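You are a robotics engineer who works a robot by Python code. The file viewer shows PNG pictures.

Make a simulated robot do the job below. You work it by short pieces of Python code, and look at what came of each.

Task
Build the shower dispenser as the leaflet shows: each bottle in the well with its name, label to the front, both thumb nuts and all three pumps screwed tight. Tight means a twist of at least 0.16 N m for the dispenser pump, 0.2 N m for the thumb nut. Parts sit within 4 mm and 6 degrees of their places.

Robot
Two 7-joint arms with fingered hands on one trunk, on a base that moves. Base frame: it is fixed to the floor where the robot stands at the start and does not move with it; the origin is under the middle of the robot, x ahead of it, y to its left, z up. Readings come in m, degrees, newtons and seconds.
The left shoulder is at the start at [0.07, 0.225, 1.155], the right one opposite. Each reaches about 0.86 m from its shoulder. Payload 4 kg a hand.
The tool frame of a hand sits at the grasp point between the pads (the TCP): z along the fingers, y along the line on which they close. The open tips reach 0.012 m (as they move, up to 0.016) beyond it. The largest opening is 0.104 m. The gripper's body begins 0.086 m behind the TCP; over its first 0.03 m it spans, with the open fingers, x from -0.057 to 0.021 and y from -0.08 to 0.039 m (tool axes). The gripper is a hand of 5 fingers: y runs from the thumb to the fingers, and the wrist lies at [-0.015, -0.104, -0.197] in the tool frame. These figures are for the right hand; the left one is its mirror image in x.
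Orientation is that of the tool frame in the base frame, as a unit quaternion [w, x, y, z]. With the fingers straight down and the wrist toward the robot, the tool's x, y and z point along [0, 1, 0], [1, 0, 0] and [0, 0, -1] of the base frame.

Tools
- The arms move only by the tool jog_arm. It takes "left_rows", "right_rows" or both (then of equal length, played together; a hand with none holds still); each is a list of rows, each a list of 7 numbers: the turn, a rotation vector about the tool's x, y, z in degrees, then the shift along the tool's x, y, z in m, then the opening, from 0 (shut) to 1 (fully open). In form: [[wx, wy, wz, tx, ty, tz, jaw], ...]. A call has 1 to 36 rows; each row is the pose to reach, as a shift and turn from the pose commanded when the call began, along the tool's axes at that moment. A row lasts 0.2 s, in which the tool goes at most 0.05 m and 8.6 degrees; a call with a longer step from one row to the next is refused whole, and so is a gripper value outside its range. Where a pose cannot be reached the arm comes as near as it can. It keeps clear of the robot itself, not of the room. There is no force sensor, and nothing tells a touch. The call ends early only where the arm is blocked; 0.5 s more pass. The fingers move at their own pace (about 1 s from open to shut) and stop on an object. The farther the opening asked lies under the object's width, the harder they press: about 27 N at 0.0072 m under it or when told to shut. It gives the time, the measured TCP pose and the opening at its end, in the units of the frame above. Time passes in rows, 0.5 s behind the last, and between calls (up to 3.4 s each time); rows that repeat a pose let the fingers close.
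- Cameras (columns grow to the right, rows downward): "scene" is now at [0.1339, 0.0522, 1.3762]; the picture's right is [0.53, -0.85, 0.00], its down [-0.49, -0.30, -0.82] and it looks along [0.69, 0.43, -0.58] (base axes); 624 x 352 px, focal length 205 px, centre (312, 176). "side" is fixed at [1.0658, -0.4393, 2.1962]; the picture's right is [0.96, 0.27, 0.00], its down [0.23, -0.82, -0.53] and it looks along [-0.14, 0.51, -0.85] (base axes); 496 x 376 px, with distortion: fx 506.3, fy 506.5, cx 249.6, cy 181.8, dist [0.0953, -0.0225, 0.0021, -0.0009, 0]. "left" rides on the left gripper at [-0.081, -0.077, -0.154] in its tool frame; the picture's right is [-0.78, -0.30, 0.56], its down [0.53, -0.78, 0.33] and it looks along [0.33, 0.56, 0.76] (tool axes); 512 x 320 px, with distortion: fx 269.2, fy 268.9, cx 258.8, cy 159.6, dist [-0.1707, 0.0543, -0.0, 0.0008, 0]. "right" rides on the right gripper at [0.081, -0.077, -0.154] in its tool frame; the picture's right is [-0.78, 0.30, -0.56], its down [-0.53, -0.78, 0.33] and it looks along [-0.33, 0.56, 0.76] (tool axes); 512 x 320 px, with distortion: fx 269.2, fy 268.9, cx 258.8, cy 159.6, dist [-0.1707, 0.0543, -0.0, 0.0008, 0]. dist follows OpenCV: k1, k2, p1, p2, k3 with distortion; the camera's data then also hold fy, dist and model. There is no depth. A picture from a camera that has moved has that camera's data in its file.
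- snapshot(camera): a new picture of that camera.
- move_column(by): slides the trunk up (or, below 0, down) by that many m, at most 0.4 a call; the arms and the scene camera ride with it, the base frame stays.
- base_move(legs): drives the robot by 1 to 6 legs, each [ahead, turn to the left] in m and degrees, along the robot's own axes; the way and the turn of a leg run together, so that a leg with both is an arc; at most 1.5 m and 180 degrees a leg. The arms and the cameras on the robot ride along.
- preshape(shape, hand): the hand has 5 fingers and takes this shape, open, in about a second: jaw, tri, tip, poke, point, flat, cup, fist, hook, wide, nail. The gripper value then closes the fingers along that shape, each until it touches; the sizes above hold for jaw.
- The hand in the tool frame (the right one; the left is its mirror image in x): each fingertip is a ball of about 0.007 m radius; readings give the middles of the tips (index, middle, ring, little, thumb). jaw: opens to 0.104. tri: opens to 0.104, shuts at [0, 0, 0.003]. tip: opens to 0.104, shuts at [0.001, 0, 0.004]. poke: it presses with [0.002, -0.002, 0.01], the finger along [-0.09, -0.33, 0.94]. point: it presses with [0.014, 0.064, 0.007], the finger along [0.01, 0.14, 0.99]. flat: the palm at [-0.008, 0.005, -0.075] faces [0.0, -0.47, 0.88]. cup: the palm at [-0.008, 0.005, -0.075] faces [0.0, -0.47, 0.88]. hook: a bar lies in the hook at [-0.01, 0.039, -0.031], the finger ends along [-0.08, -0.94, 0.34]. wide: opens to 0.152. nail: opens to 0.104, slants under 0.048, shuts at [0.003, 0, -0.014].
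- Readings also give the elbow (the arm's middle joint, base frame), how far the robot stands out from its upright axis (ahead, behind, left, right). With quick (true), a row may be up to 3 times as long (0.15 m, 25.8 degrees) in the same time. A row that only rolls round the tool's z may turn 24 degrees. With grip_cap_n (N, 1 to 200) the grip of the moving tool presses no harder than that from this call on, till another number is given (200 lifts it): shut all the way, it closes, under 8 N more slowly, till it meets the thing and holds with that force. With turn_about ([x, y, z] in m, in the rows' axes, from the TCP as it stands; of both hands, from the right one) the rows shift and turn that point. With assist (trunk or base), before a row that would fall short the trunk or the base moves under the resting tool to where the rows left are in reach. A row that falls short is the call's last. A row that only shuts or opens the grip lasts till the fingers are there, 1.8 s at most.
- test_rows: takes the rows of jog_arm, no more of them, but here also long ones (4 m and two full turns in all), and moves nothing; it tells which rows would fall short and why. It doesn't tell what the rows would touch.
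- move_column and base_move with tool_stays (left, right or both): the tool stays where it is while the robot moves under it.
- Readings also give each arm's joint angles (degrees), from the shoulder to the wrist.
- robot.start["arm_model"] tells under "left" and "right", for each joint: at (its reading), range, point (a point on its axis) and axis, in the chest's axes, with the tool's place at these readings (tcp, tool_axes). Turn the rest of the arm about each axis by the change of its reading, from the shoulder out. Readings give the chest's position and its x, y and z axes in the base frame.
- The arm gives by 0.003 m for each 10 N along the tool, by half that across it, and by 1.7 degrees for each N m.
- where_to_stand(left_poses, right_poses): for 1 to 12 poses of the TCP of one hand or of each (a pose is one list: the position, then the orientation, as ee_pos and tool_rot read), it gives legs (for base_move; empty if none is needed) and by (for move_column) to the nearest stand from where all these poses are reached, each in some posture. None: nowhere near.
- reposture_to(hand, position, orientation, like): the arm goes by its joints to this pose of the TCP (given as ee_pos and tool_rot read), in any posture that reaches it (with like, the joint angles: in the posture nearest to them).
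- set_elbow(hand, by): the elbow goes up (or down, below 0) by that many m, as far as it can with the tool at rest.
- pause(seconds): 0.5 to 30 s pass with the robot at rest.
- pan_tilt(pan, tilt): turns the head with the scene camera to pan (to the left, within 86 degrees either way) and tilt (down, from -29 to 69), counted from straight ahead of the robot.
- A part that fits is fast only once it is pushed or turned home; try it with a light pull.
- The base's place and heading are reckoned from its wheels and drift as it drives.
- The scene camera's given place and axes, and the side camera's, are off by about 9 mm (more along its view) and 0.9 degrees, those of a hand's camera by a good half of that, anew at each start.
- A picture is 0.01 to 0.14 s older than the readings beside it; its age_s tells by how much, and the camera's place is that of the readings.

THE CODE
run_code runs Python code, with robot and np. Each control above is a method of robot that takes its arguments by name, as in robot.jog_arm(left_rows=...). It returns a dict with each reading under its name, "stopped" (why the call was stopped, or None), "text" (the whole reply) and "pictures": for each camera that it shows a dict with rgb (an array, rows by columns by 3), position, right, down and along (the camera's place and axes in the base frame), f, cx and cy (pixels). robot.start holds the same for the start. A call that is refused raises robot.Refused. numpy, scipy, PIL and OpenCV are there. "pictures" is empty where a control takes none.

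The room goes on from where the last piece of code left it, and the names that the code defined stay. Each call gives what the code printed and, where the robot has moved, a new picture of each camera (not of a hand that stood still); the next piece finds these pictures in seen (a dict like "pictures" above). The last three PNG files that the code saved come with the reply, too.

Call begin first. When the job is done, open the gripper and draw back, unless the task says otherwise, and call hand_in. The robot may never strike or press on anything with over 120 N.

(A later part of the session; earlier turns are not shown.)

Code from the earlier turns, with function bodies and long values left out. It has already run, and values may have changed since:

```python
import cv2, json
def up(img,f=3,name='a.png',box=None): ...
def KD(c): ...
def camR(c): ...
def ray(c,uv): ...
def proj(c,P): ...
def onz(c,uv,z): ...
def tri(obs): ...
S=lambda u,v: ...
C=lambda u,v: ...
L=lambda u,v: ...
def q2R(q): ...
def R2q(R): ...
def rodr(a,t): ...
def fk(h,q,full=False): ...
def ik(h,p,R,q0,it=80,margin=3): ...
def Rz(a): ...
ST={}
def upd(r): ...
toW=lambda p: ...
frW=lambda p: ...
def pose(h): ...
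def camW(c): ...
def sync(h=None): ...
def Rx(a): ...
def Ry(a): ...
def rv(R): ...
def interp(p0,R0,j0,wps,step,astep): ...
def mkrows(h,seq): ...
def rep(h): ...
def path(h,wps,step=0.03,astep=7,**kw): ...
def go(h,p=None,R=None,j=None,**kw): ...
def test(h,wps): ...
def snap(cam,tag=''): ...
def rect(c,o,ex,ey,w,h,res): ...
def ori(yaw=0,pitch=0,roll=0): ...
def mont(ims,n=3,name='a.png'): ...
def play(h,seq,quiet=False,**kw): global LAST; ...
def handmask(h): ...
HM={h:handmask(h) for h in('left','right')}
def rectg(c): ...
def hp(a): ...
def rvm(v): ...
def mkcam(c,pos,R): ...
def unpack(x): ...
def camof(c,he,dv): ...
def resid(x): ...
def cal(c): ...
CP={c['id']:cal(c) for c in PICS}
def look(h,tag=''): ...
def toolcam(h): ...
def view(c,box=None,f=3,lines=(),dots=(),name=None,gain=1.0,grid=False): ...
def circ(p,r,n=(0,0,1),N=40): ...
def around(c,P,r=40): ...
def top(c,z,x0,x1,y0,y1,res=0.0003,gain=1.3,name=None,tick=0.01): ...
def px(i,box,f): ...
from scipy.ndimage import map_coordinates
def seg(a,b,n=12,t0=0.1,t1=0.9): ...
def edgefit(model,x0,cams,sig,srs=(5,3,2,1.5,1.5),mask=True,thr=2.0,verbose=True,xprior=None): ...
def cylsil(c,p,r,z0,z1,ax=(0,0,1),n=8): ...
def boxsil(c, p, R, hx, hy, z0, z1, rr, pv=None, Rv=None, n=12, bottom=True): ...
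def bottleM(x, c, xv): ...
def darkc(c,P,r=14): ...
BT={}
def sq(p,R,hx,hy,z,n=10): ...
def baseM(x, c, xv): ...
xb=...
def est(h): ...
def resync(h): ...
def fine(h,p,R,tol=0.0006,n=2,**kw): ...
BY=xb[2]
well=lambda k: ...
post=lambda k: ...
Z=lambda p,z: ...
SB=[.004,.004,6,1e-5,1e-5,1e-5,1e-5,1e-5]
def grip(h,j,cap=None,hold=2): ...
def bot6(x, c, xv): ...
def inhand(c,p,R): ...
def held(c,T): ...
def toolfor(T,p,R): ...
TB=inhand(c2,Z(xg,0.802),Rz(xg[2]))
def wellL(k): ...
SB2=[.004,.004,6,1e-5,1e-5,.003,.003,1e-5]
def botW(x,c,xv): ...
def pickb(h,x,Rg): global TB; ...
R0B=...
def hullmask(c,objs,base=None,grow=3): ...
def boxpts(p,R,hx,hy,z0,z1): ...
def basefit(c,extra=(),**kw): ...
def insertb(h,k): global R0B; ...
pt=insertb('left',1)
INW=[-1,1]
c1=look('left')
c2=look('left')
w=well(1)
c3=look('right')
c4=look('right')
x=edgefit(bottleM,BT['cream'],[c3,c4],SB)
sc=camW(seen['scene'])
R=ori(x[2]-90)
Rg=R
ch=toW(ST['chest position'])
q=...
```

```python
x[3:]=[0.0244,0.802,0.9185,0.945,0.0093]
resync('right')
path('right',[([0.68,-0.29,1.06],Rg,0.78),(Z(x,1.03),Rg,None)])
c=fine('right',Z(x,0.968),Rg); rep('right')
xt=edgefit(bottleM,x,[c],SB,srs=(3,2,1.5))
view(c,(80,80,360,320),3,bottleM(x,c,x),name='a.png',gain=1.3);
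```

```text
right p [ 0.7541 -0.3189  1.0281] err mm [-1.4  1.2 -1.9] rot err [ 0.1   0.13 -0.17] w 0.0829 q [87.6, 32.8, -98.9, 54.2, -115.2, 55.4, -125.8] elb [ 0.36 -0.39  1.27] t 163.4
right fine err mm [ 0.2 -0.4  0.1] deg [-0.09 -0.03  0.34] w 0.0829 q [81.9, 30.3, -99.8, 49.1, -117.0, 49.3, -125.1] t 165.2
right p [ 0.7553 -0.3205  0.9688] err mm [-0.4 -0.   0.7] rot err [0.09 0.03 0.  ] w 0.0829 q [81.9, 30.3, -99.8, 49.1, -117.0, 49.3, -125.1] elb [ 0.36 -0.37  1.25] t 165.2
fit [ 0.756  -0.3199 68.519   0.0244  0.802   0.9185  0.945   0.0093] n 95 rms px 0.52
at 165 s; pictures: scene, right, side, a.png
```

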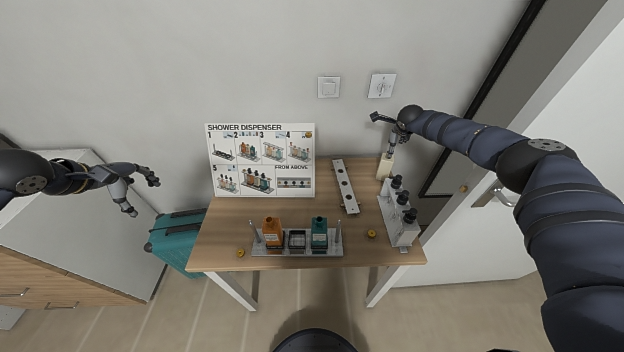

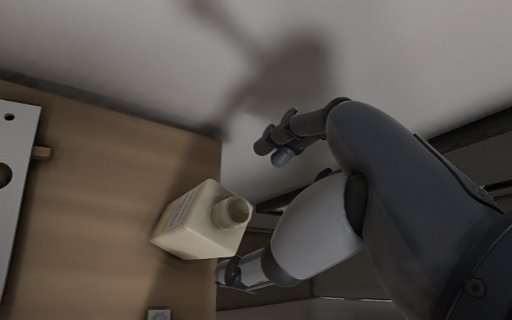

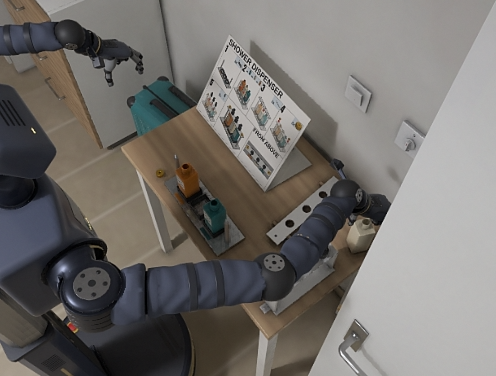

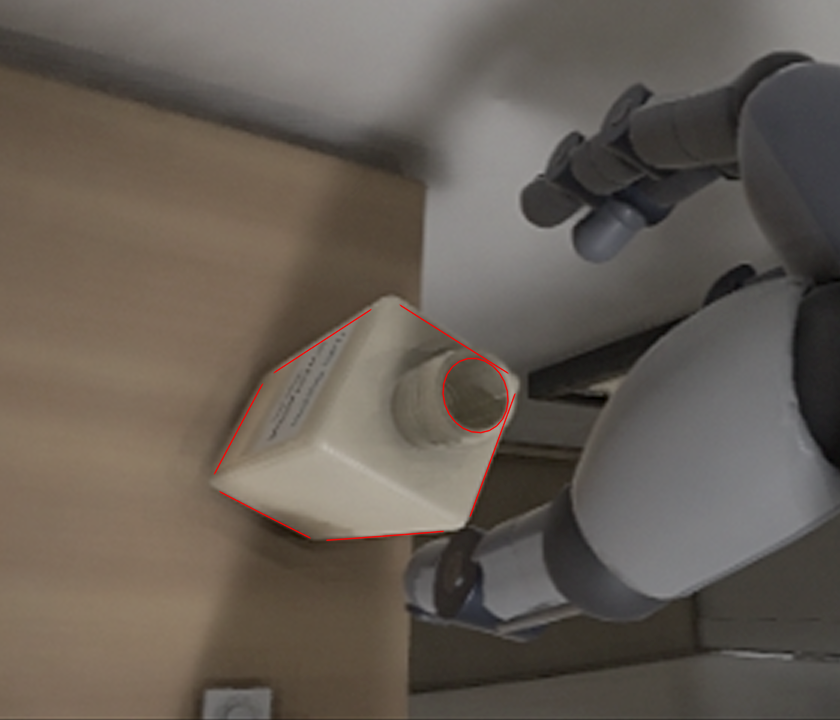

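```python
x[:3]=xt[:3]; Q2=np.array([0.59,-0.025,0])
if pickb('right',x,Rg):
    go('right',Z(x,0.93),step=0.01,quiet=True)
    path('right',[(Z(x,1.0),Rg,None),([0.72,-0.19,1.0],ori(-15),None),(Z(Q2,0.98)+[0.01,-0.02,0],ori(25),None),(Z(Q2,0.93),ori(35),None)],step=0.025,astep=6)
    c=resync('right')
    pt,Rt=toolfor(TB,Z(Q2,0.802),Rz(125))
    go('right',pt+[0,0,0.008],Rt,step=0.008,quiet=True); resync('right')
    go('right',pt+[0,0,-0.0005],Rt,step=0.003)
    grip('right',0.8)
    go('right',pt+[0,0,0.085],step=0.025,quiet=True)
    c1=look('right')
    go('right',Z(Q2,0.985),ori(-55)); c3=resync('right')
    x=x.copy(); x[:3]=[Q2[0],Q2[1],125]
    print(edgefit(bottleM,x,[c1],SB,verbose=False)[:3]); x=edgefit(bottleM,x,[c3],SB)
    mont([view(k,around(k,Z(x,0.89),65),4,bottleM(x,k,x),gain=1.3) for k in(c1,c3)],2,'b.png')
```

```text
fit [ 0.7557 -0.3194 67.0923  0.0244  0.802   0.9185  0.945   0.0093] n 47 rms px 0.35
right width 0.0574 tips [[8.7, 35.6, 3.1], [-8.2, 36.0, 3.7], [-0.5, -36.3, 2.9]]
right width 0.0425 tips [[9.3, 28.7, 4.1], [-9.5, 29.5, 4.1], [0.3, -29.2, 3.3]]
fit [ 0.755  -0.3193 67.2889  0.0244  0.802   0.9185  0.945   0.0093] n 46 rms px 0.55
[-0.0002 -0.0005  0.1033]
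right p [ 0.5908 -0.0219  0.9314] err mm [0.8 3.1 1.4] rot err [ 0.25  0.05 -0.2 ] w 0.0425 q [82.2, 25.6, -107.2, 88.4, -125.2, 39.6, -132.6] elb [ 0.37 -0.35  1.24] t 174.7
right p [ 0.5906 -0.0242  0.9059] err mm [0.5 0.3 1.1] rot err [-0.13  0.07  0.33] w 0.0425 q [79.6, 24.8, -108.3, 85.8, -126.4, 36.7, -134.3] elb [ 0.37 -0.35  1.22] t 176.6
right width 0.085 tips [[8.3, 49.1, 4.0], [-9.1, 48.8, 4.8], [-0.4, -50.2, 3.0]]
right p [ 0.59   -0.0247  0.9848] err mm [ 0.   0.3 -0.2] rot err [-0.24 -0.08  0.14] w 0.085 q [81.6, 4.2, -97.8, 74.0, -125.9, 101.7, -54.6] elb [ 0.4  -0.23  1.24] t 182.7
[  0.5895  -0.0264 127.0513]
fit [  0.5906  -0.027  126.3071   0.0246   0.802    0.9185   0.945    0.0093] n 96 rms px 0.36
at 183 s; pictures: scene, right, side, a.png, b.png
```

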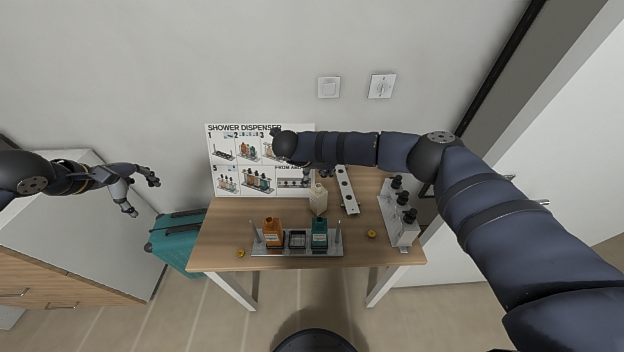

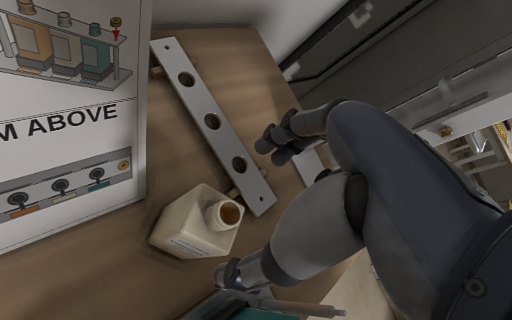

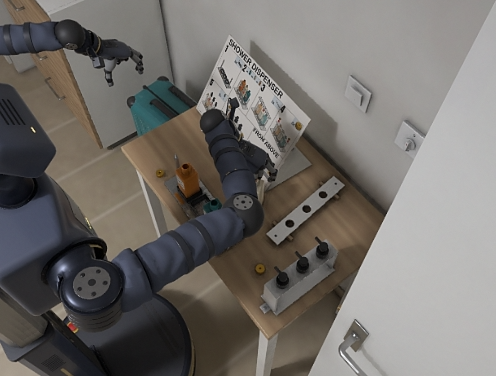

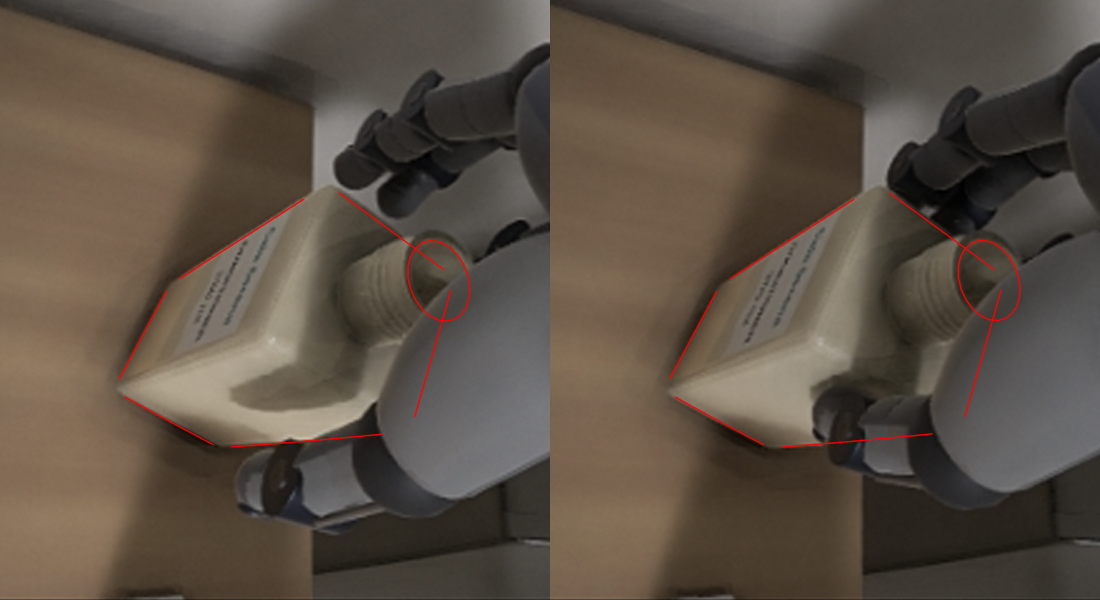

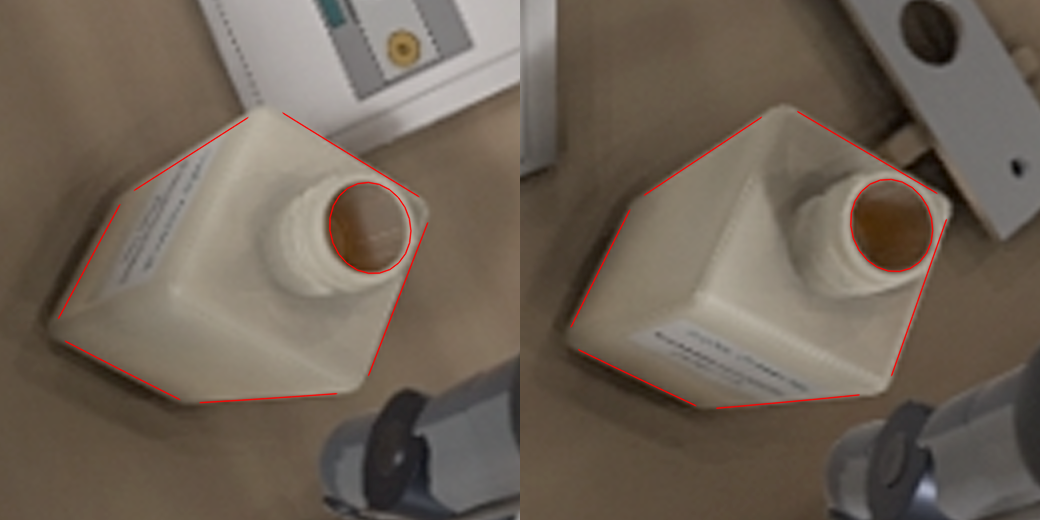

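```python
x[3]=0.0244; Rg=ori(x[2]-180)
go('right',Z(x,0.965),Rg,quiet=True); resync('right')
if pickb('right',x,Rg):
    go('right',Z(x,0.93),step=0.01,quiet=True)
    go('right',Z(x,1.08)-[0.01,0,0],quiet=True)
    pt,Rt=toolfor(TB,Z(well(0),0.975),Rz(180+BY))
    path('right',[([0.56,0.0,1.08],ori(-10),None),(pt,Rt,None)])
    resync('right')
    go('right',pt-[0,0,0.02],Rt,quiet=True); resync('right')
    pt,Rt=toolfor(TB,Z(well(0),0.850),Rz(180+BY))
    go('right',pt+[0,0,0.03],Rt,step=0.02,quiet=True)
    c=fine('right',pt,Rt,step=0.015)
    pb,R0B=held(c,TB); x6=np.r_[pb,0,0,0]
    view(c,(0,80,300,320),4,bot6(x6,c,x6)+[(l,1) for l in wellL(0)],name='b.png',gain=1.4)
```

```text
fit [  0.5905  -0.0263 125.7814   0.0244   0.802    0.9185   0.945    0.0093] n 47 rms px 0.3
right width 0.0581 tips [[8.5, 36.9, 4.2], [-8.4, 36.3, 3.4], [0.3, -35.9, 2.9]]
right width 0.0423 tips [[7.9, 28.3, 3.6], [-9.2, 27.8, 3.3], [0.1, -31.4, 2.7]]
fit [  0.5904  -0.026  125.8685   0.0244   0.802    0.9185   0.945    0.0093] n 48 rms px 0.49
[ 0.0013 -0.0011  0.1019]
right p [0.4494 0.0488 1.0795] err mm [-2.9  0.3  2.6] rot err [0.06 0.25 0.21] w 0.0419 q [98.4, 11.2, -99.7, 115.4, -121.6, 88.8, -72.8] elb [ 0.4  -0.27  1.33] t 193.4
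right fine err mm [ 0.1 -0.9  0.4] deg [ 0.13 -0.1  -0.29] w 0.0419 q [86.2, 8.1, -112.3, 109.2, -137.7, 82.1, -66.3] t 197.5
at 197 s; pictures: scene, right, side, a.png, b.png
```

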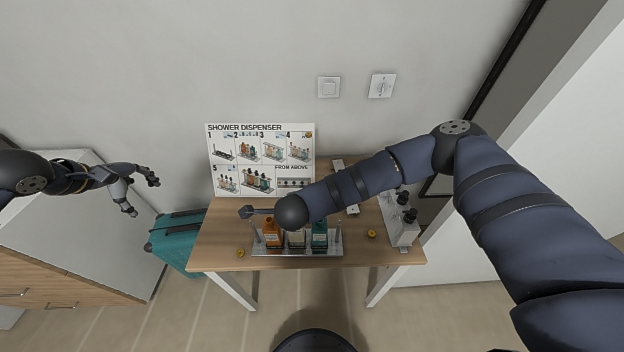

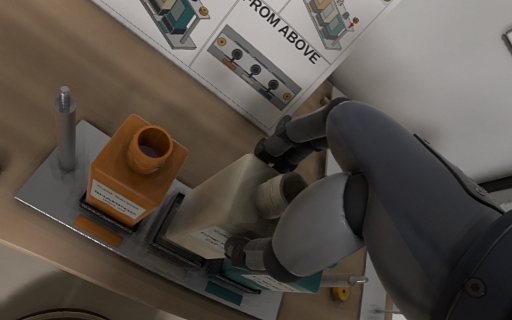

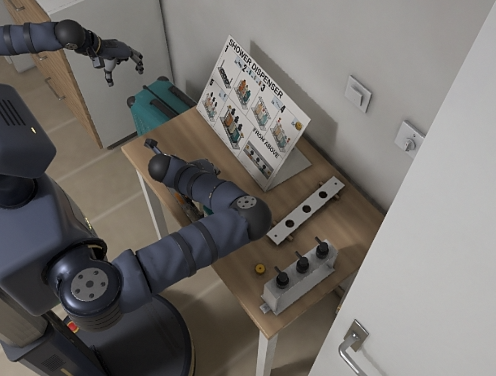

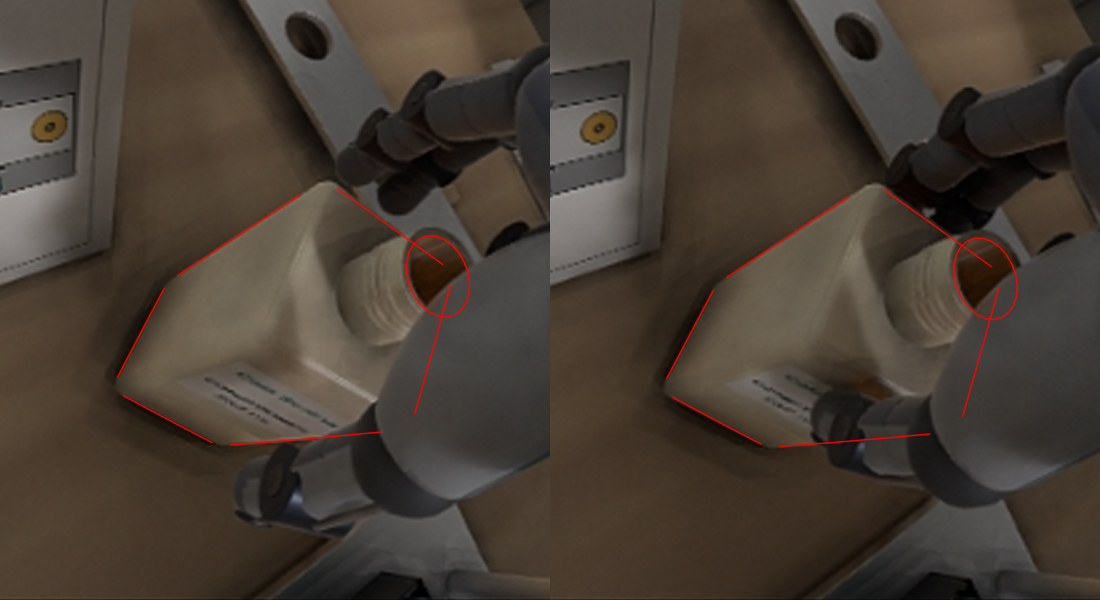

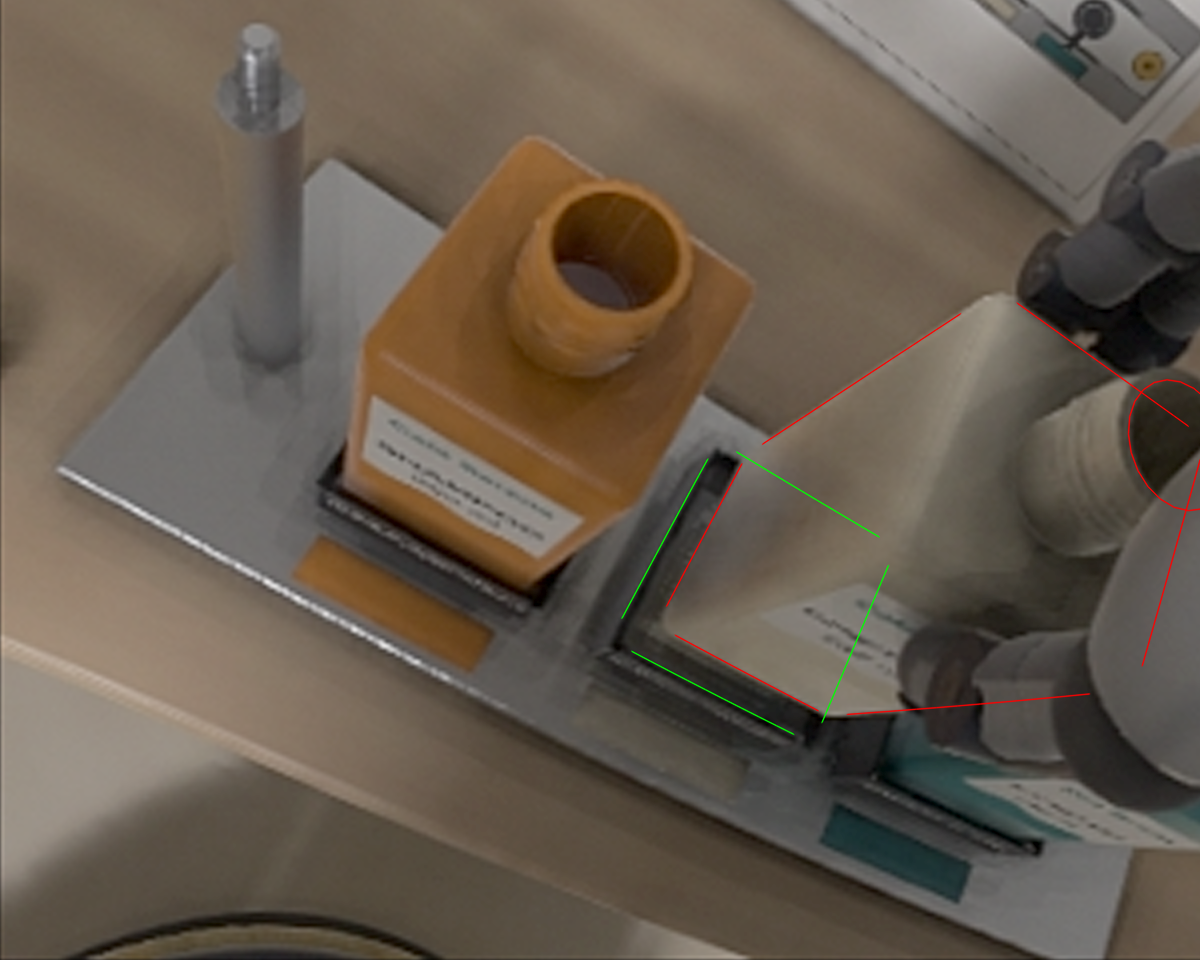

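```python
pt=insertb('right',0)
```

```text
fit [ 0.4494  0.0498 -1.3042  0.0748  0.0286  0.8356  0.809   0.0499  0.1543  0.1346  0.0065  0.92  ] n 92 rms px 0.4
well [0.4494 0.0498 0.    ] bottle [0.4512 0.0494 0.8504]
fit [ 0.4506  0.0505 -1.1501  0.0748  0.0286  0.8356  0.809   0.0499  0.1543  0.1346  0.0065  0.92  ] n 85 rms px 0.4
well [0.4506 0.0505 0.    ] bottle [0.4504 0.0505 0.8383]
right p [0.4523 0.0457 0.928 ] err mm [ 0.3 -3.2  1.1] rot err [0.13 0.39 0.1 ] w 0.0423 q [83.9, 7.9, -114.4, 107.4, -140.2, 80.1, -66.0] elb [ 0.39 -0.25  1.24] t 200.1
at 200 s; pictures: scene, right, side, a.png
```

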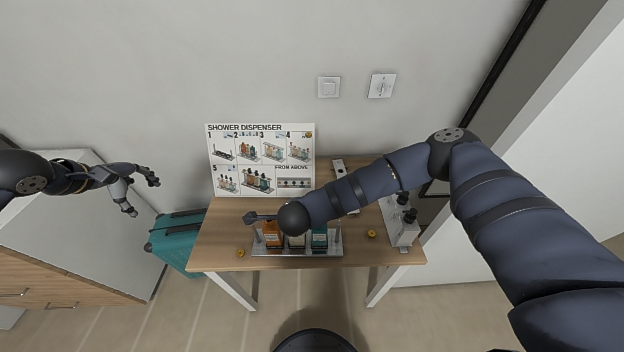

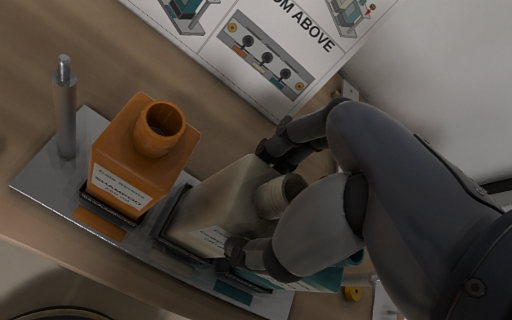

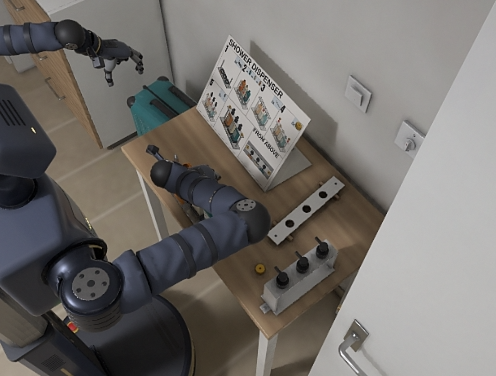

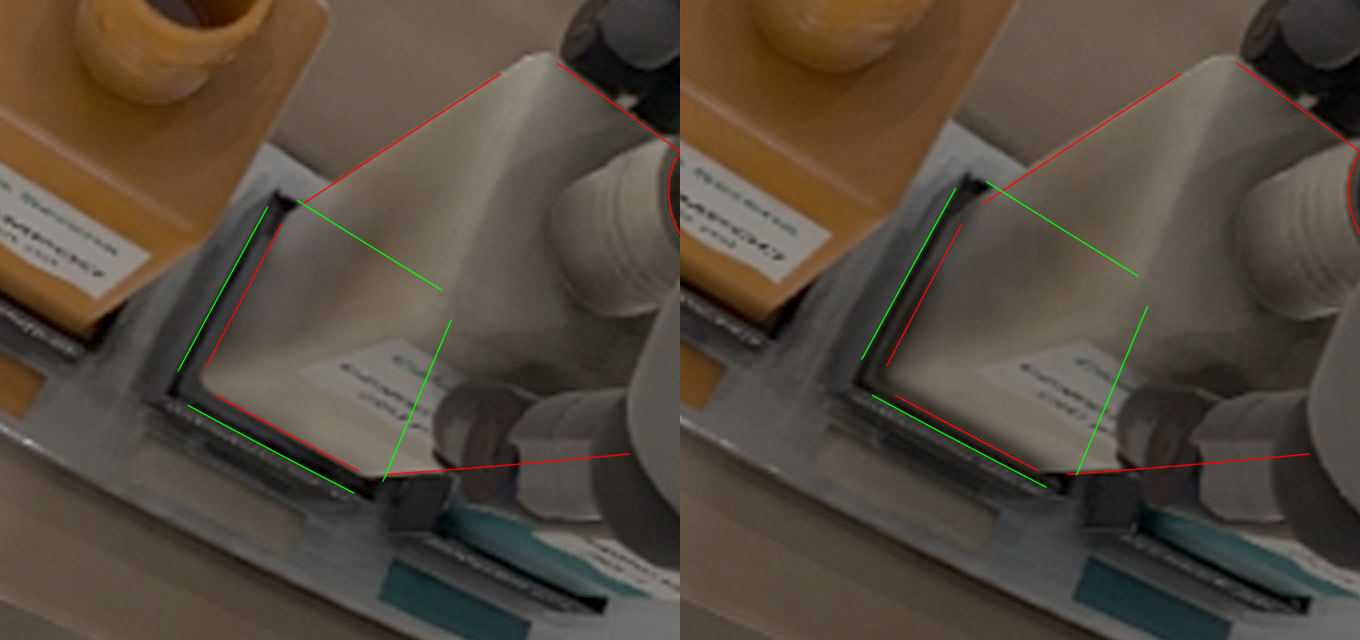

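```python
path('right',[(pt+[0,0.0015,-0.014],None,None,1),(pt+[0,0.0015,-0.029],None,None,4)])
grip('right',0.75)
go('right',pt+[0,0,0.08],step=0.025,quiet=True); INW=[-1,0,1]
V=[look('right')]
for p,R in(([0.47,0.02,1.04],ori(0)),([0.47,-0.08,1.04],ori(0)),([0.44,-0.10,1.02],ori(30)),([0.47,-0.03,1.03],ori(-45))):
    go('right',p,R,quiet=True); V.append(look('right'))
NK={}
for k in(1,0,-1):
    w=well(k); NK[k]=edgefit(lambda x,c,xv:[circ(x[:3],x[3],N=30)],[w[0],w[1],0.954,0.0093],V,[.003,.003,.003,.001],srs=(3,2,1.5,1.5)); print(k,(NK[k][:3]-w)*1000)
mont([view(k,(0,60,300,320),1.7,[circ(NK[j][:3],NK[j][3]) for j in NK],gain=1.3) for k in V],3)
```

```text
right p [0.4508 0.0478 0.9141] err mm [-1.2 -2.6  2.2] rot err [0.13 0.03 0.1 ] w 0.042 q [82.3, 7.1, -115.6, 106.1, -141.9, 79.5, -65.1] elb [ 0.4  -0.25  1.24] t 201.6
right width 0.0775 tips [[8.8, 44.5, 4.1], [-8.8, 45.9, 4.6], [-0.6, -47.9, 3.5]]
fit [0.4511 0.1257 0.9562 0.0093] n 83 rms px 0.65
1 [ -1.3646   0.6271 956.2284]
fit [0.4493 0.0499 0.9556 0.0093] n 141 rms px 0.65
0 [ -1.6155  -0.2372 955.6129]
fit [ 0.4487 -0.0249  0.9551  0.01  ] n 97 rms px 0.69
-1 [ -0.7411  -0.0289 955.1175]
at 211 s; pictures: scene, right, side, a.png
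```

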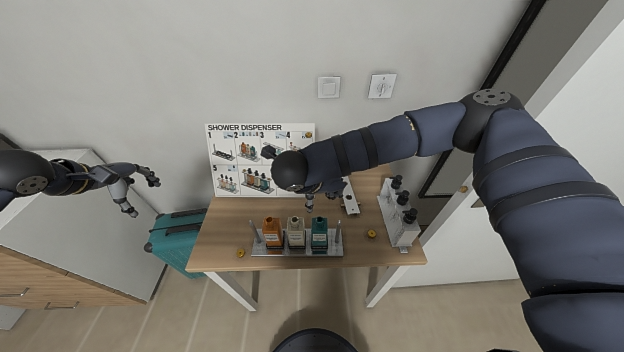

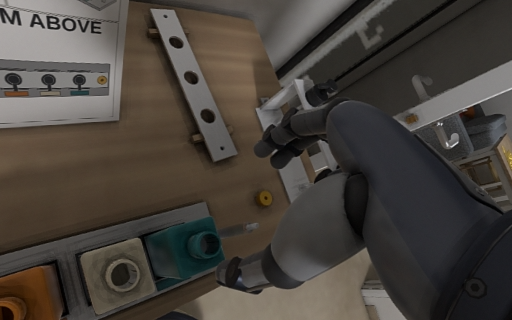

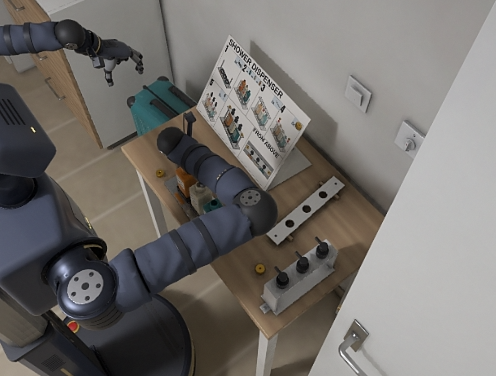

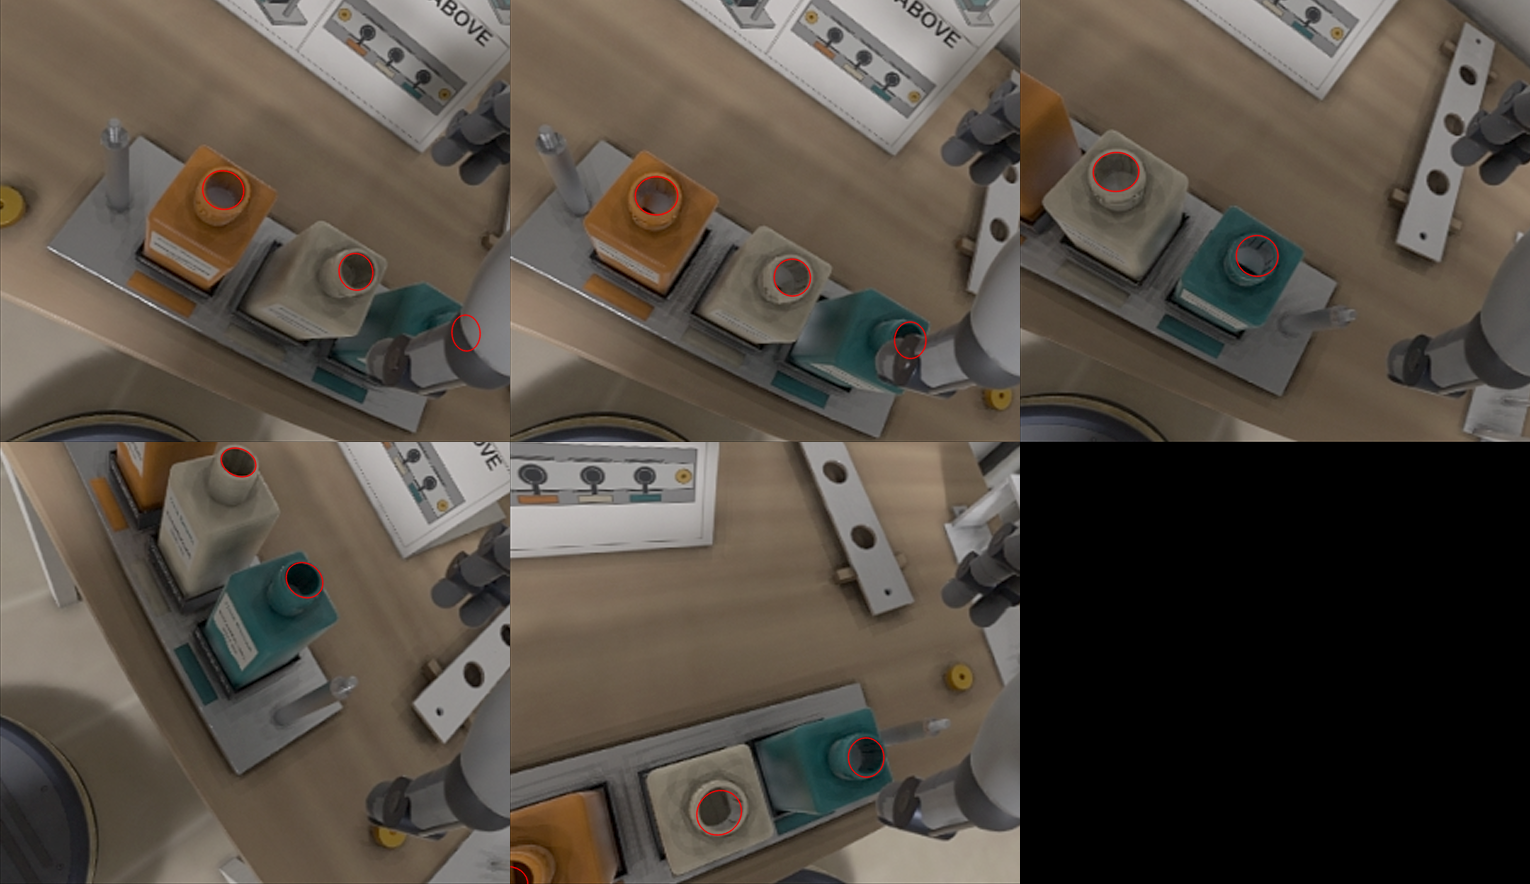

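```python
def barM(x,c,xv):
    # x,y,ztop,yaw(of long axis),hl,hw,rbig,rsmall,pitch,post
    p=x[:3];R=Rz(x[3])
    L=[l for l in sq(p,R,x[4],x[5],0,16)]
    for k in(-1,0,1): L.append(circ(p+R@[k*x[8],0,0],x[6],N=24))
    for k in(-1,1): L.append(circ(p+R@[k*x[9],0,0],x[7],N=12))
    return L
a=tri([(CP[20],(98.5,197)),(CP[19],(163.5,161.5)),(CP[18],(233,202.5))]);b=tri([(CP[20],(122,54)),(CP[19],(173.5,35.5)),(CP[18],(258,101.5))]); print(a,b)
m=(a[0]+b[0])/2; d=b[0]-a[0]
vs=[CP[i] for i in(18,19,20,21,10,13)]+[V[2],V[4]]
xr=edgefit(barM,[*m,np.degrees(np.arctan2(d[1],d[0])),0.152,0.022,0.013,0.004,0.075,0.135],vs,[.003,.003,.003,2,.003,.003,.002,.001,.001,.001],srs=(3,2,1.5,1.5))
cl=[c for c in CP.values() if c['cam']=='left' and abs(c['tp'][0]-0.593)<0.004 and c['tp'][2]<0.91][0]
view(cl,(280,0,512,230),4,barM(xr,cl,xr),name='a.png',gain=1.3)
view(CP[20],(50,30,170,220),5,barM(xr,CP[20],xr),name='b.png',gain=1.3);
```

```text
(array([ 0.572 , -0.1593,  0.8186]), [[-0.3, -0.8], [-0.3, 0.1], [0.3, 0.7]]) (array([ 0.8407, -0.1296,  0.8172]), [[-0.2, -0.7], [-0.1, 0.1], [0.1, 0.5]])
fit [ 0.7076 -0.1442  0.8162  6.3837  0.1527  0.0244  0.0133  0.0033  0.0752  0.1355] n 1194 rms px 0.38
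at 211 s; pictures: a.png, b.png
```

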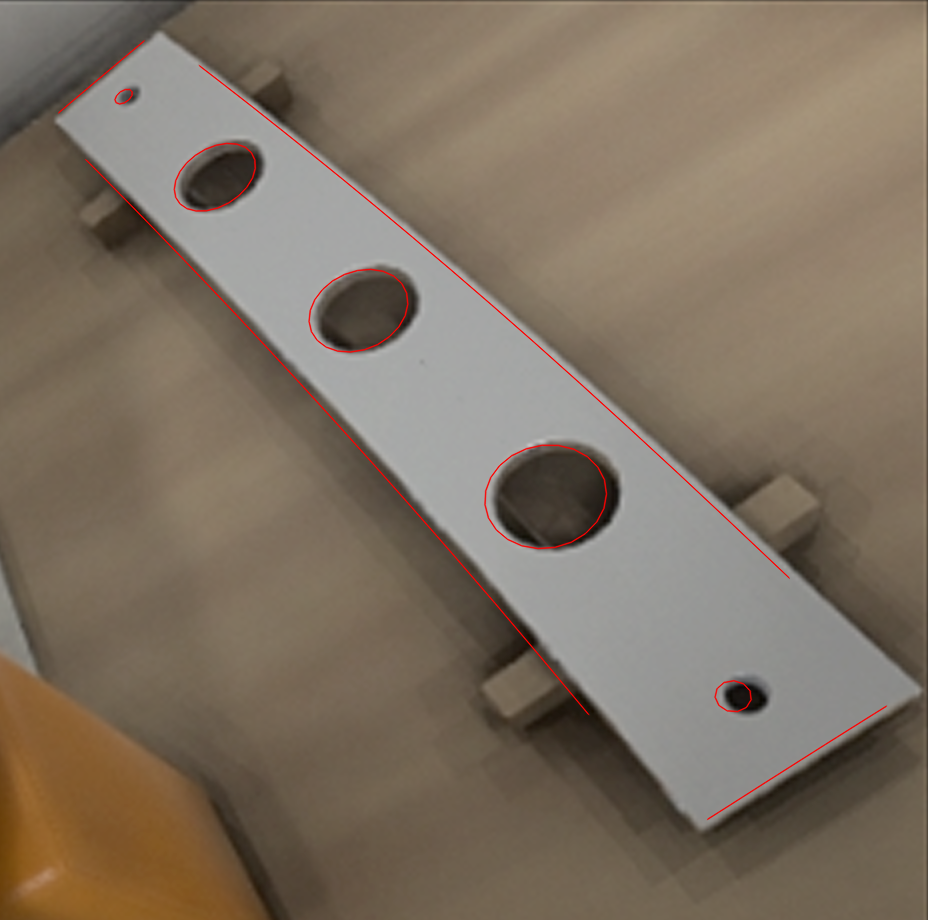

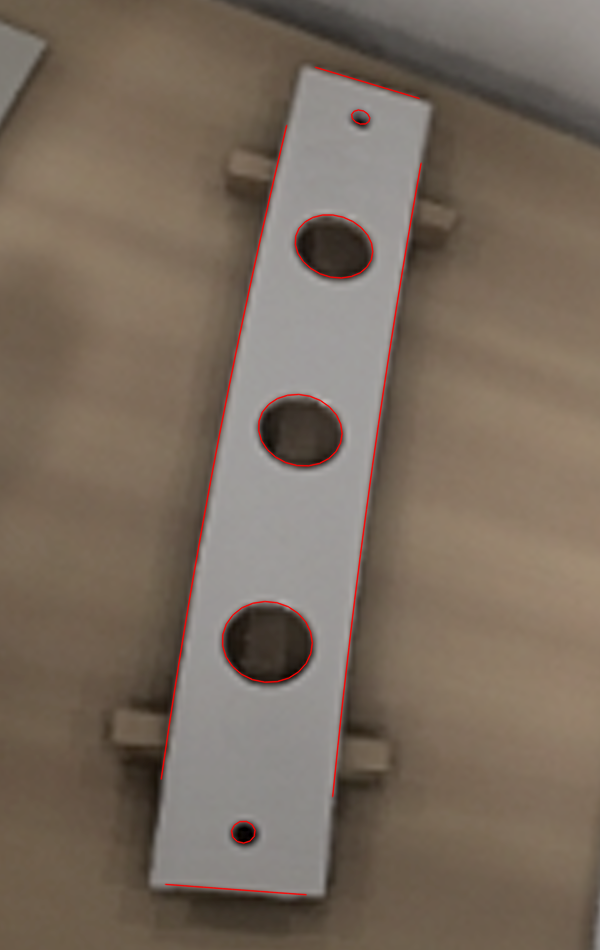

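```python
def findedges(c,im,Ls,sr,thr=2.0):
    U=[];N=[];W=[]
    mk=c.get('mask',HM.get(c['cam']))
    for l in Ls:
        uv=proj(c,l); t=np.gradient(uv,axis=0); t/=np.linalg.norm(t,axis=1)[:,None]+1e-9; n=np.c_[-t[:,1],t[:,0]]
        ss=np.arange(-sr-0.5,sr+0.51,0.25); Qq=uv[:,None]+ss[None,:,None]*n[:,None]
        Vv=np.stack([map_coordinates(im[...,k],[Qq[...,1],Qq[...,0]],order=1,mode='nearest') for k in range(3)],-1)
        G=np.linalg.norm(Vv[:,4:]-Vv[:,:-4],axis=-1); sc=ss[2:-2]
        k=np.argmax(G*np.exp(-(sc/(1.5*sr))**2),1); ar=np.arange(len(k)); g=G[ar,k]
        kk=np.clip(k,1,len(sc)-2); den=G[ar,kk-1]-2*G[ar,kk]+G[ar,kk+1]
        off=np.clip(np.where(den<-1e-6,0.5*(G[ar,kk-1]-G[ar,kk+1])/np.minimum(den,-1e-6),0),-1,1)*0.25
        ok=(g>thr)&(k>0)&(k<len(sc)-1)&(uv[:,0]>3)&(uv[:,1]>3)&(uv[:,0]<im.shape[1]-4)&(uv[:,1]<im.shape[0]-4)
        X=(np.array(l)-c['position'])@camR(c); ok&=(X[:,2]>0.02)&(np.hypot(X[:,0],X[:,1])<1.45*X[:,2])
        if mk is not None: ok&=mk[np.clip(uv[:,1],0,mk.shape[0]-1).astype(int),np.clip(uv[:,0],0,mk.shape[1]-1).astype(int)]>0
        U.append(uv+(sc[kk]+off)[:,None]*n);N.append(n);W.append(ok*np.minimum(1,np.sqrt(g/15)))
    return np.vstack(U),np.vstack(N),np.concatenate(W)
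def offcam(c,d):
    R=rvm(d[3:]); o=c.get('tp2',c['position']); k=mkcam(c,o+d[:3]+R@(c['position']-o),R@camR(c))
    if 'tp2' in c: k['tp2']=o+d[:3]; k['tR2']=R@c['tR2']
    return k
def mvfit(model,x0,cams,sig,srs=(3,2,1.5,1.5),vs=(0.0007,0.002),verbose=True,occl=None):
    x0=np.array(x0,float); sig=np.array(sig,float); fr=np.where(sig>1e-5)[0]; nx=len(fr); nc=len(cams); sv=np.array([vs[0]]*3+[vs[1]]*3)
    z=np.zeros(nx+6*nc); imgs=[cv2.GaussianBlur(c['rgb'].astype(np.float32),(0,0),0.6) for c in cams]
    def X(z): x=x0.copy(); x[fr]+=z[:nx]*sig[fr]; return x
    for sr in srs:
        xv=X(z); data=[]
        for k,c in enumerate(cams):
            cc=offcam(c,z[nx+6*k:nx+6*k+6]*sv); Ls=model(xv,c,xv); U,N,W=findedges(cc,imgs[k],Ls,sr)
            if occl is not None: W=W*occl(np.vstack(Ls),c)
            data.append((U,N,W))
        for it in range(3):
            H=np.eye(len(z)); g=z.copy(); ss=0;nn=0
            for k,c in enumerate(cams):
                U,N,W=data[k]; ix=np.r_[np.arange(nx),nx+6*k+np.arange(6)]
                f=lambda zz,P=None:((proj(offcam(c,zz[nx+6*k:nx+6*k+6]*sv),np.vstack(model(X(zz),c,xv)) if P is None else P)-U)*N).sum(1)*W/0.5
                Pm=np.vstack(model(X(z),c,xv)); r=f(z,Pm); J=np.zeros((len(r),len(ix)))
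                for j,i in enumerate(ix):
                    zz=z.copy(); zz[i]+=1e-3; J[:,j]=(f(zz,None if i<nx else Pm)-r)/1e-3
                w=1/(1+r**2/1.5); H[np.ix_(ix,ix)]+=J.T@(J*w[:,None]); g[ix]+=J.T@(r*w); ss+=(r**2).sum(); nn+=(W>0).sum()
            z=z-np.linalg.solve(H,g)
    sd=np.zeros(len(x0)); sd[fr]=np.sqrt(np.diag(np.linalg.inv(H))[:nx])*sig[fr]
    if verbose: print('mv',X(z),'n',nn,'rms',round(float(np.sqrt(ss/max(nn,1))*0.5),2))
    return X(z),[offcam(c,z[nx+6*k:nx+6*k+6]*sv) for k,c in enumerate(cams)],sd
def occboxes(boxes):
    def f(P,c):
        ok=np.ones(len(P))
        for p,R,lo,hi in boxes:
            o=(c['position']-p)@R; d=(P-p)@R-o; d[np.abs(d)<1e-9]=1e-9
            t0=(np.array(lo)-o)/d; t1=(np.array(hi)-o)/d; tn=np.minimum(t0,t1).max(1); tf=np.maximum(t0,t1).min(1)
            ok[(tn<tf)&(tf<1-0.002/np.linalg.norm(d,axis=1))&(tn>0)]=0
        return ok
    return f
OCC=[(well(k),Rz(BY),[-.026,-.026,0.81],[.026,.026,0.9265]) for k in(-1,0,1)]+[(well(k),Rz(BY),[-.0115,-.0115,0.92],[.0115,.0115,0.952]) for k in(-1,0,1)]
def asmM(x,c,xv):
    # 0-2 base x,y,yaw; 3 postY; 4 zshoulder; 5 zstud; 6 zneck; 7 rin; 8 rout; 9-14 neck offsets; 15 plate z; 16 stud r
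    p=np.array([x[0],x[1],0]);R=Rz(x[2]); L=sq(p,R,0.0499,0.1543,x[15],20)
    for k in(-1,1):
        q=p+R@[0,k*x[3],0]; L+=cylsil(c,q,0.0065,0.82,x[4],n=14)+[circ(q+[0,0,x[4]],0.0065,N=14),circ(q+[0,0,x[5]],x[16],N=10)]
    for j,k in enumerate((1,0,-1)):
        q=p+R@[x[9+2*j],k*0.075+x[10+2*j],0]; L+=[circ(q+[0,0,x[6]],x[7],N=30)]+cylsil(c,q,x[8],0.935,0.953,n=8)
    return L
xa,VV,sd=mvfit(asmM,[*xb[:3],0.135,0.928,0.946,0.955,0.0093,0.012,-.001,0,-.001,0,-.001,0,0.809,0.003],V,[.003,.003,1,.001,.002,.002,.002,.0005,.001]+[.002]*6+[.002,.0005],occl=occboxes(OCC))
print(sd*1000)
ims=[]
for k,P in((0,post(1)),(1,post(1)),(2,post(-1)),(3,post(-1)),(0,well(1)),(1,well(0)),(2,well(-1)),(3,well(0))):
    ims.append(view(VV[k],around(VV[k],Z(P,0.942),26),7,asmM(xa,VV[k],xa),gain=1.3))
mont(ims,4)
```

```text
mv [ 0.4504  0.0503 -1.2151  0.1345  0.9291  0.9452  0.9553  0.0093  0.0119 -0.0004  0.0002 -0.0005 -0.0007 -0.0002  0.0003  0.8086  0.003 ] n 949 rms 0.31
[ 0.3514  0.3382 58.1395  0.1345  0.4657  0.4657  0.412   0.0279  0.0395  0.1354  0.1574  0.1271  0.1253  0.1255  0.1449  0.4367  0.0852]
at 211 s; pictures: a.png
```

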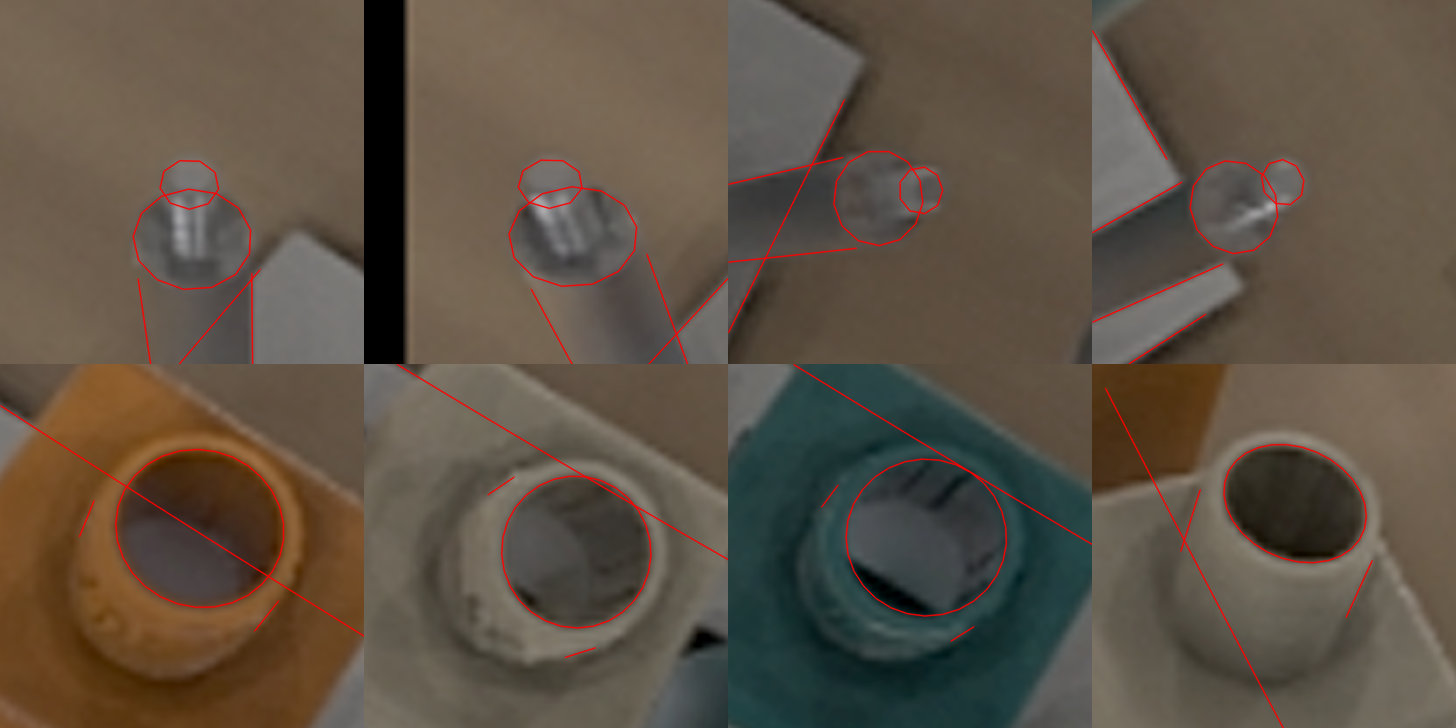

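```python
sync('left'); resync('right')
go('left',[0.42,0.45,1.18],ori(0),quiet=True)
path('right',[([0.50,-0.10,1.12],ori(-50),None),([0.54,-0.15,1.13],ori(xr[3]-90),0.7)])
upd(robot.base_move(legs=[[0.08,0]])); upd(robot.move_column(by=-0.10)); sync()
print(ST['robot x, y, heading'],toW(ST['chest position']),ST['stands out']); rep('right'); rep('left')
c1=resync('right')
Rg=ori(xr[3]-90)
test('right',[(Z(xr,0.95),Rg,None),(Z(xr,0.818),Rg,None)])
SR=[.004,.004,.002,1.5]+[1e-6]*6
x1=edgefit(barM,xr,[c1],SR,srs=(6,4,2,1.5))
view(c1,None,2,barM(x1,c1,x1),name='a.png',gain=1.3);
```

```text
right p [ 0.541  -0.1493  1.1306] err mm [1.  0.7 0.6] rot err [ 0.04  0.11 -0.2 ] w 0.073 q [114.4, 17.4, -116.7, 90.4, -85.1, 104.0, -32.0] elb [ 0.37 -0.31  1.41] t 214.9
[0.5541, -0.0647, 51.0] [ 0.0826 -0.0004  1.1928] [0.569, 0.27, 0.615, 0.382]
right p [ 0.6222 -0.1508  1.0328] err mm [0. 0. 0.] rot err [0. 0. 0.] w 0.073 q [114.2, 17.5, -116.7, 90.5, -85.4, 103.9, -31.9] elb [ 0.45 -0.31  1.32] t 218.3
left p [0.5003 0.4501 1.0801] err mm [0. 0. 0.] rot err [0. 0. 0.] w 0.0778 q [115.4, 100.5, -95.5, 120.7, 82.9, -74.6, 21.1] elb [0.12 0.55 1.17] t 218.3
every row is in reach
right fingertips at the last pose, as now bent (base frame): [[1.1, 0.316, 0.812], [1.091, 0.302, 0.812], [1.04, 0.315, 0.873], [1.033, 0.307, 0.879], [1.021, 0.357, 0.814]]
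fit [ 0.7075 -0.1472  0.8151  6.3409  0.1527  0.0244  0.0133  0.0033  0.0752  0.1355] n 145 rms px 0.3
at 218 s; pictures: scene, right, left, side, a.png
```

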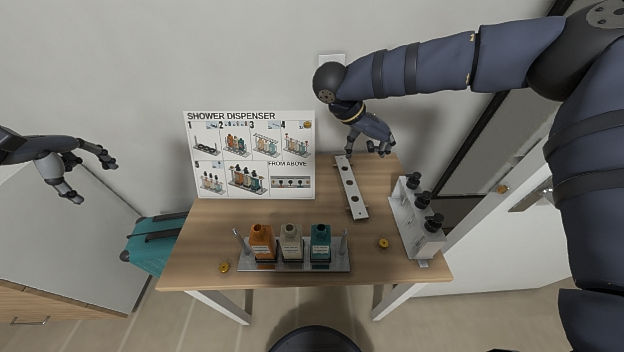

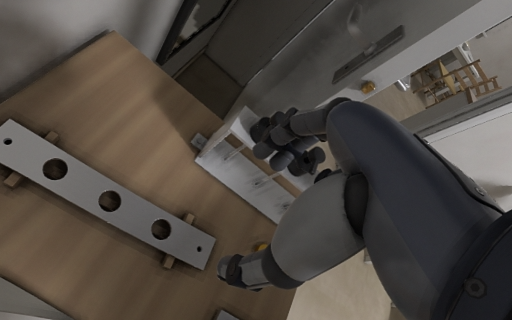

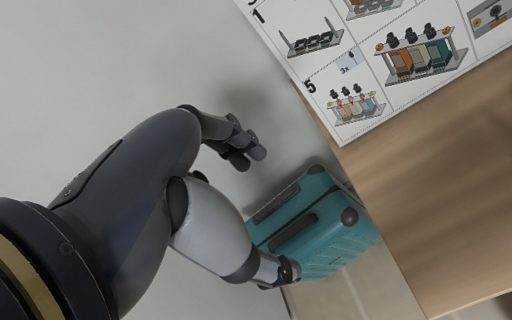

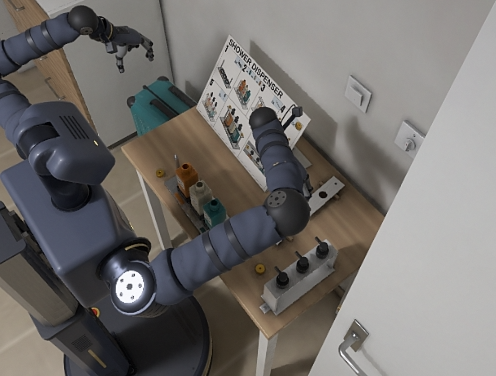

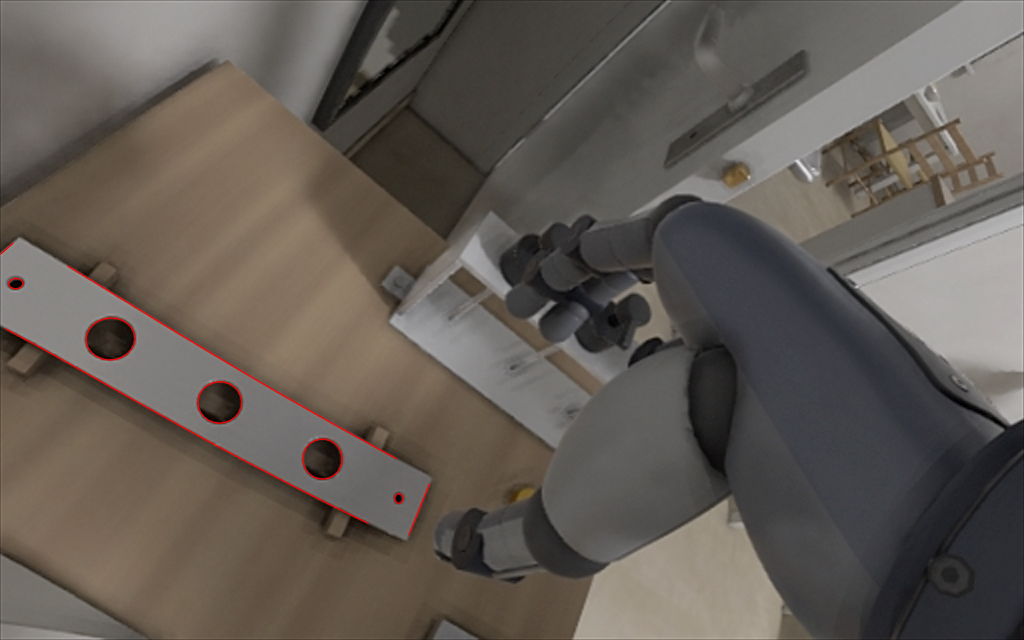

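```python
Rg=ori(x1[3]-90)
path('right',[(Z(x1,1.0),Rg,None),(Z(x1,0.93),Rg,None)],step=0.02)
c2=resync('right')
x2=edgefit(barM,x1,[c2],SR,srs=(3,2,1.5))
upd(robot.pan_tilt(pan=-8,tilt=35))
sc=snap('scene'); view(sc,(220,60,420,260),4,name='a.png')
sd_=snap('side'); view(sd_,(220,80,380,240),5,name='b.png');
```

```text
right p [ 0.7071 -0.1457  0.9293] err mm [-0.4  1.5 -0.7] rot err [0.04 0.11 0.  ] w 0.073 q [99.3, 7.9, -120.9, 64.9, -93.6, 94.9, -42.4] elb [ 0.48 -0.26  1.23] t 220.4
fit [ 0.7077 -0.146   0.8161  6.5791  0.1527  0.0244  0.0133  0.0033  0.0752  0.1355] n 99 rms px 0.43
at 222 s; pictures: scene, right, side, a.png, b.png
```

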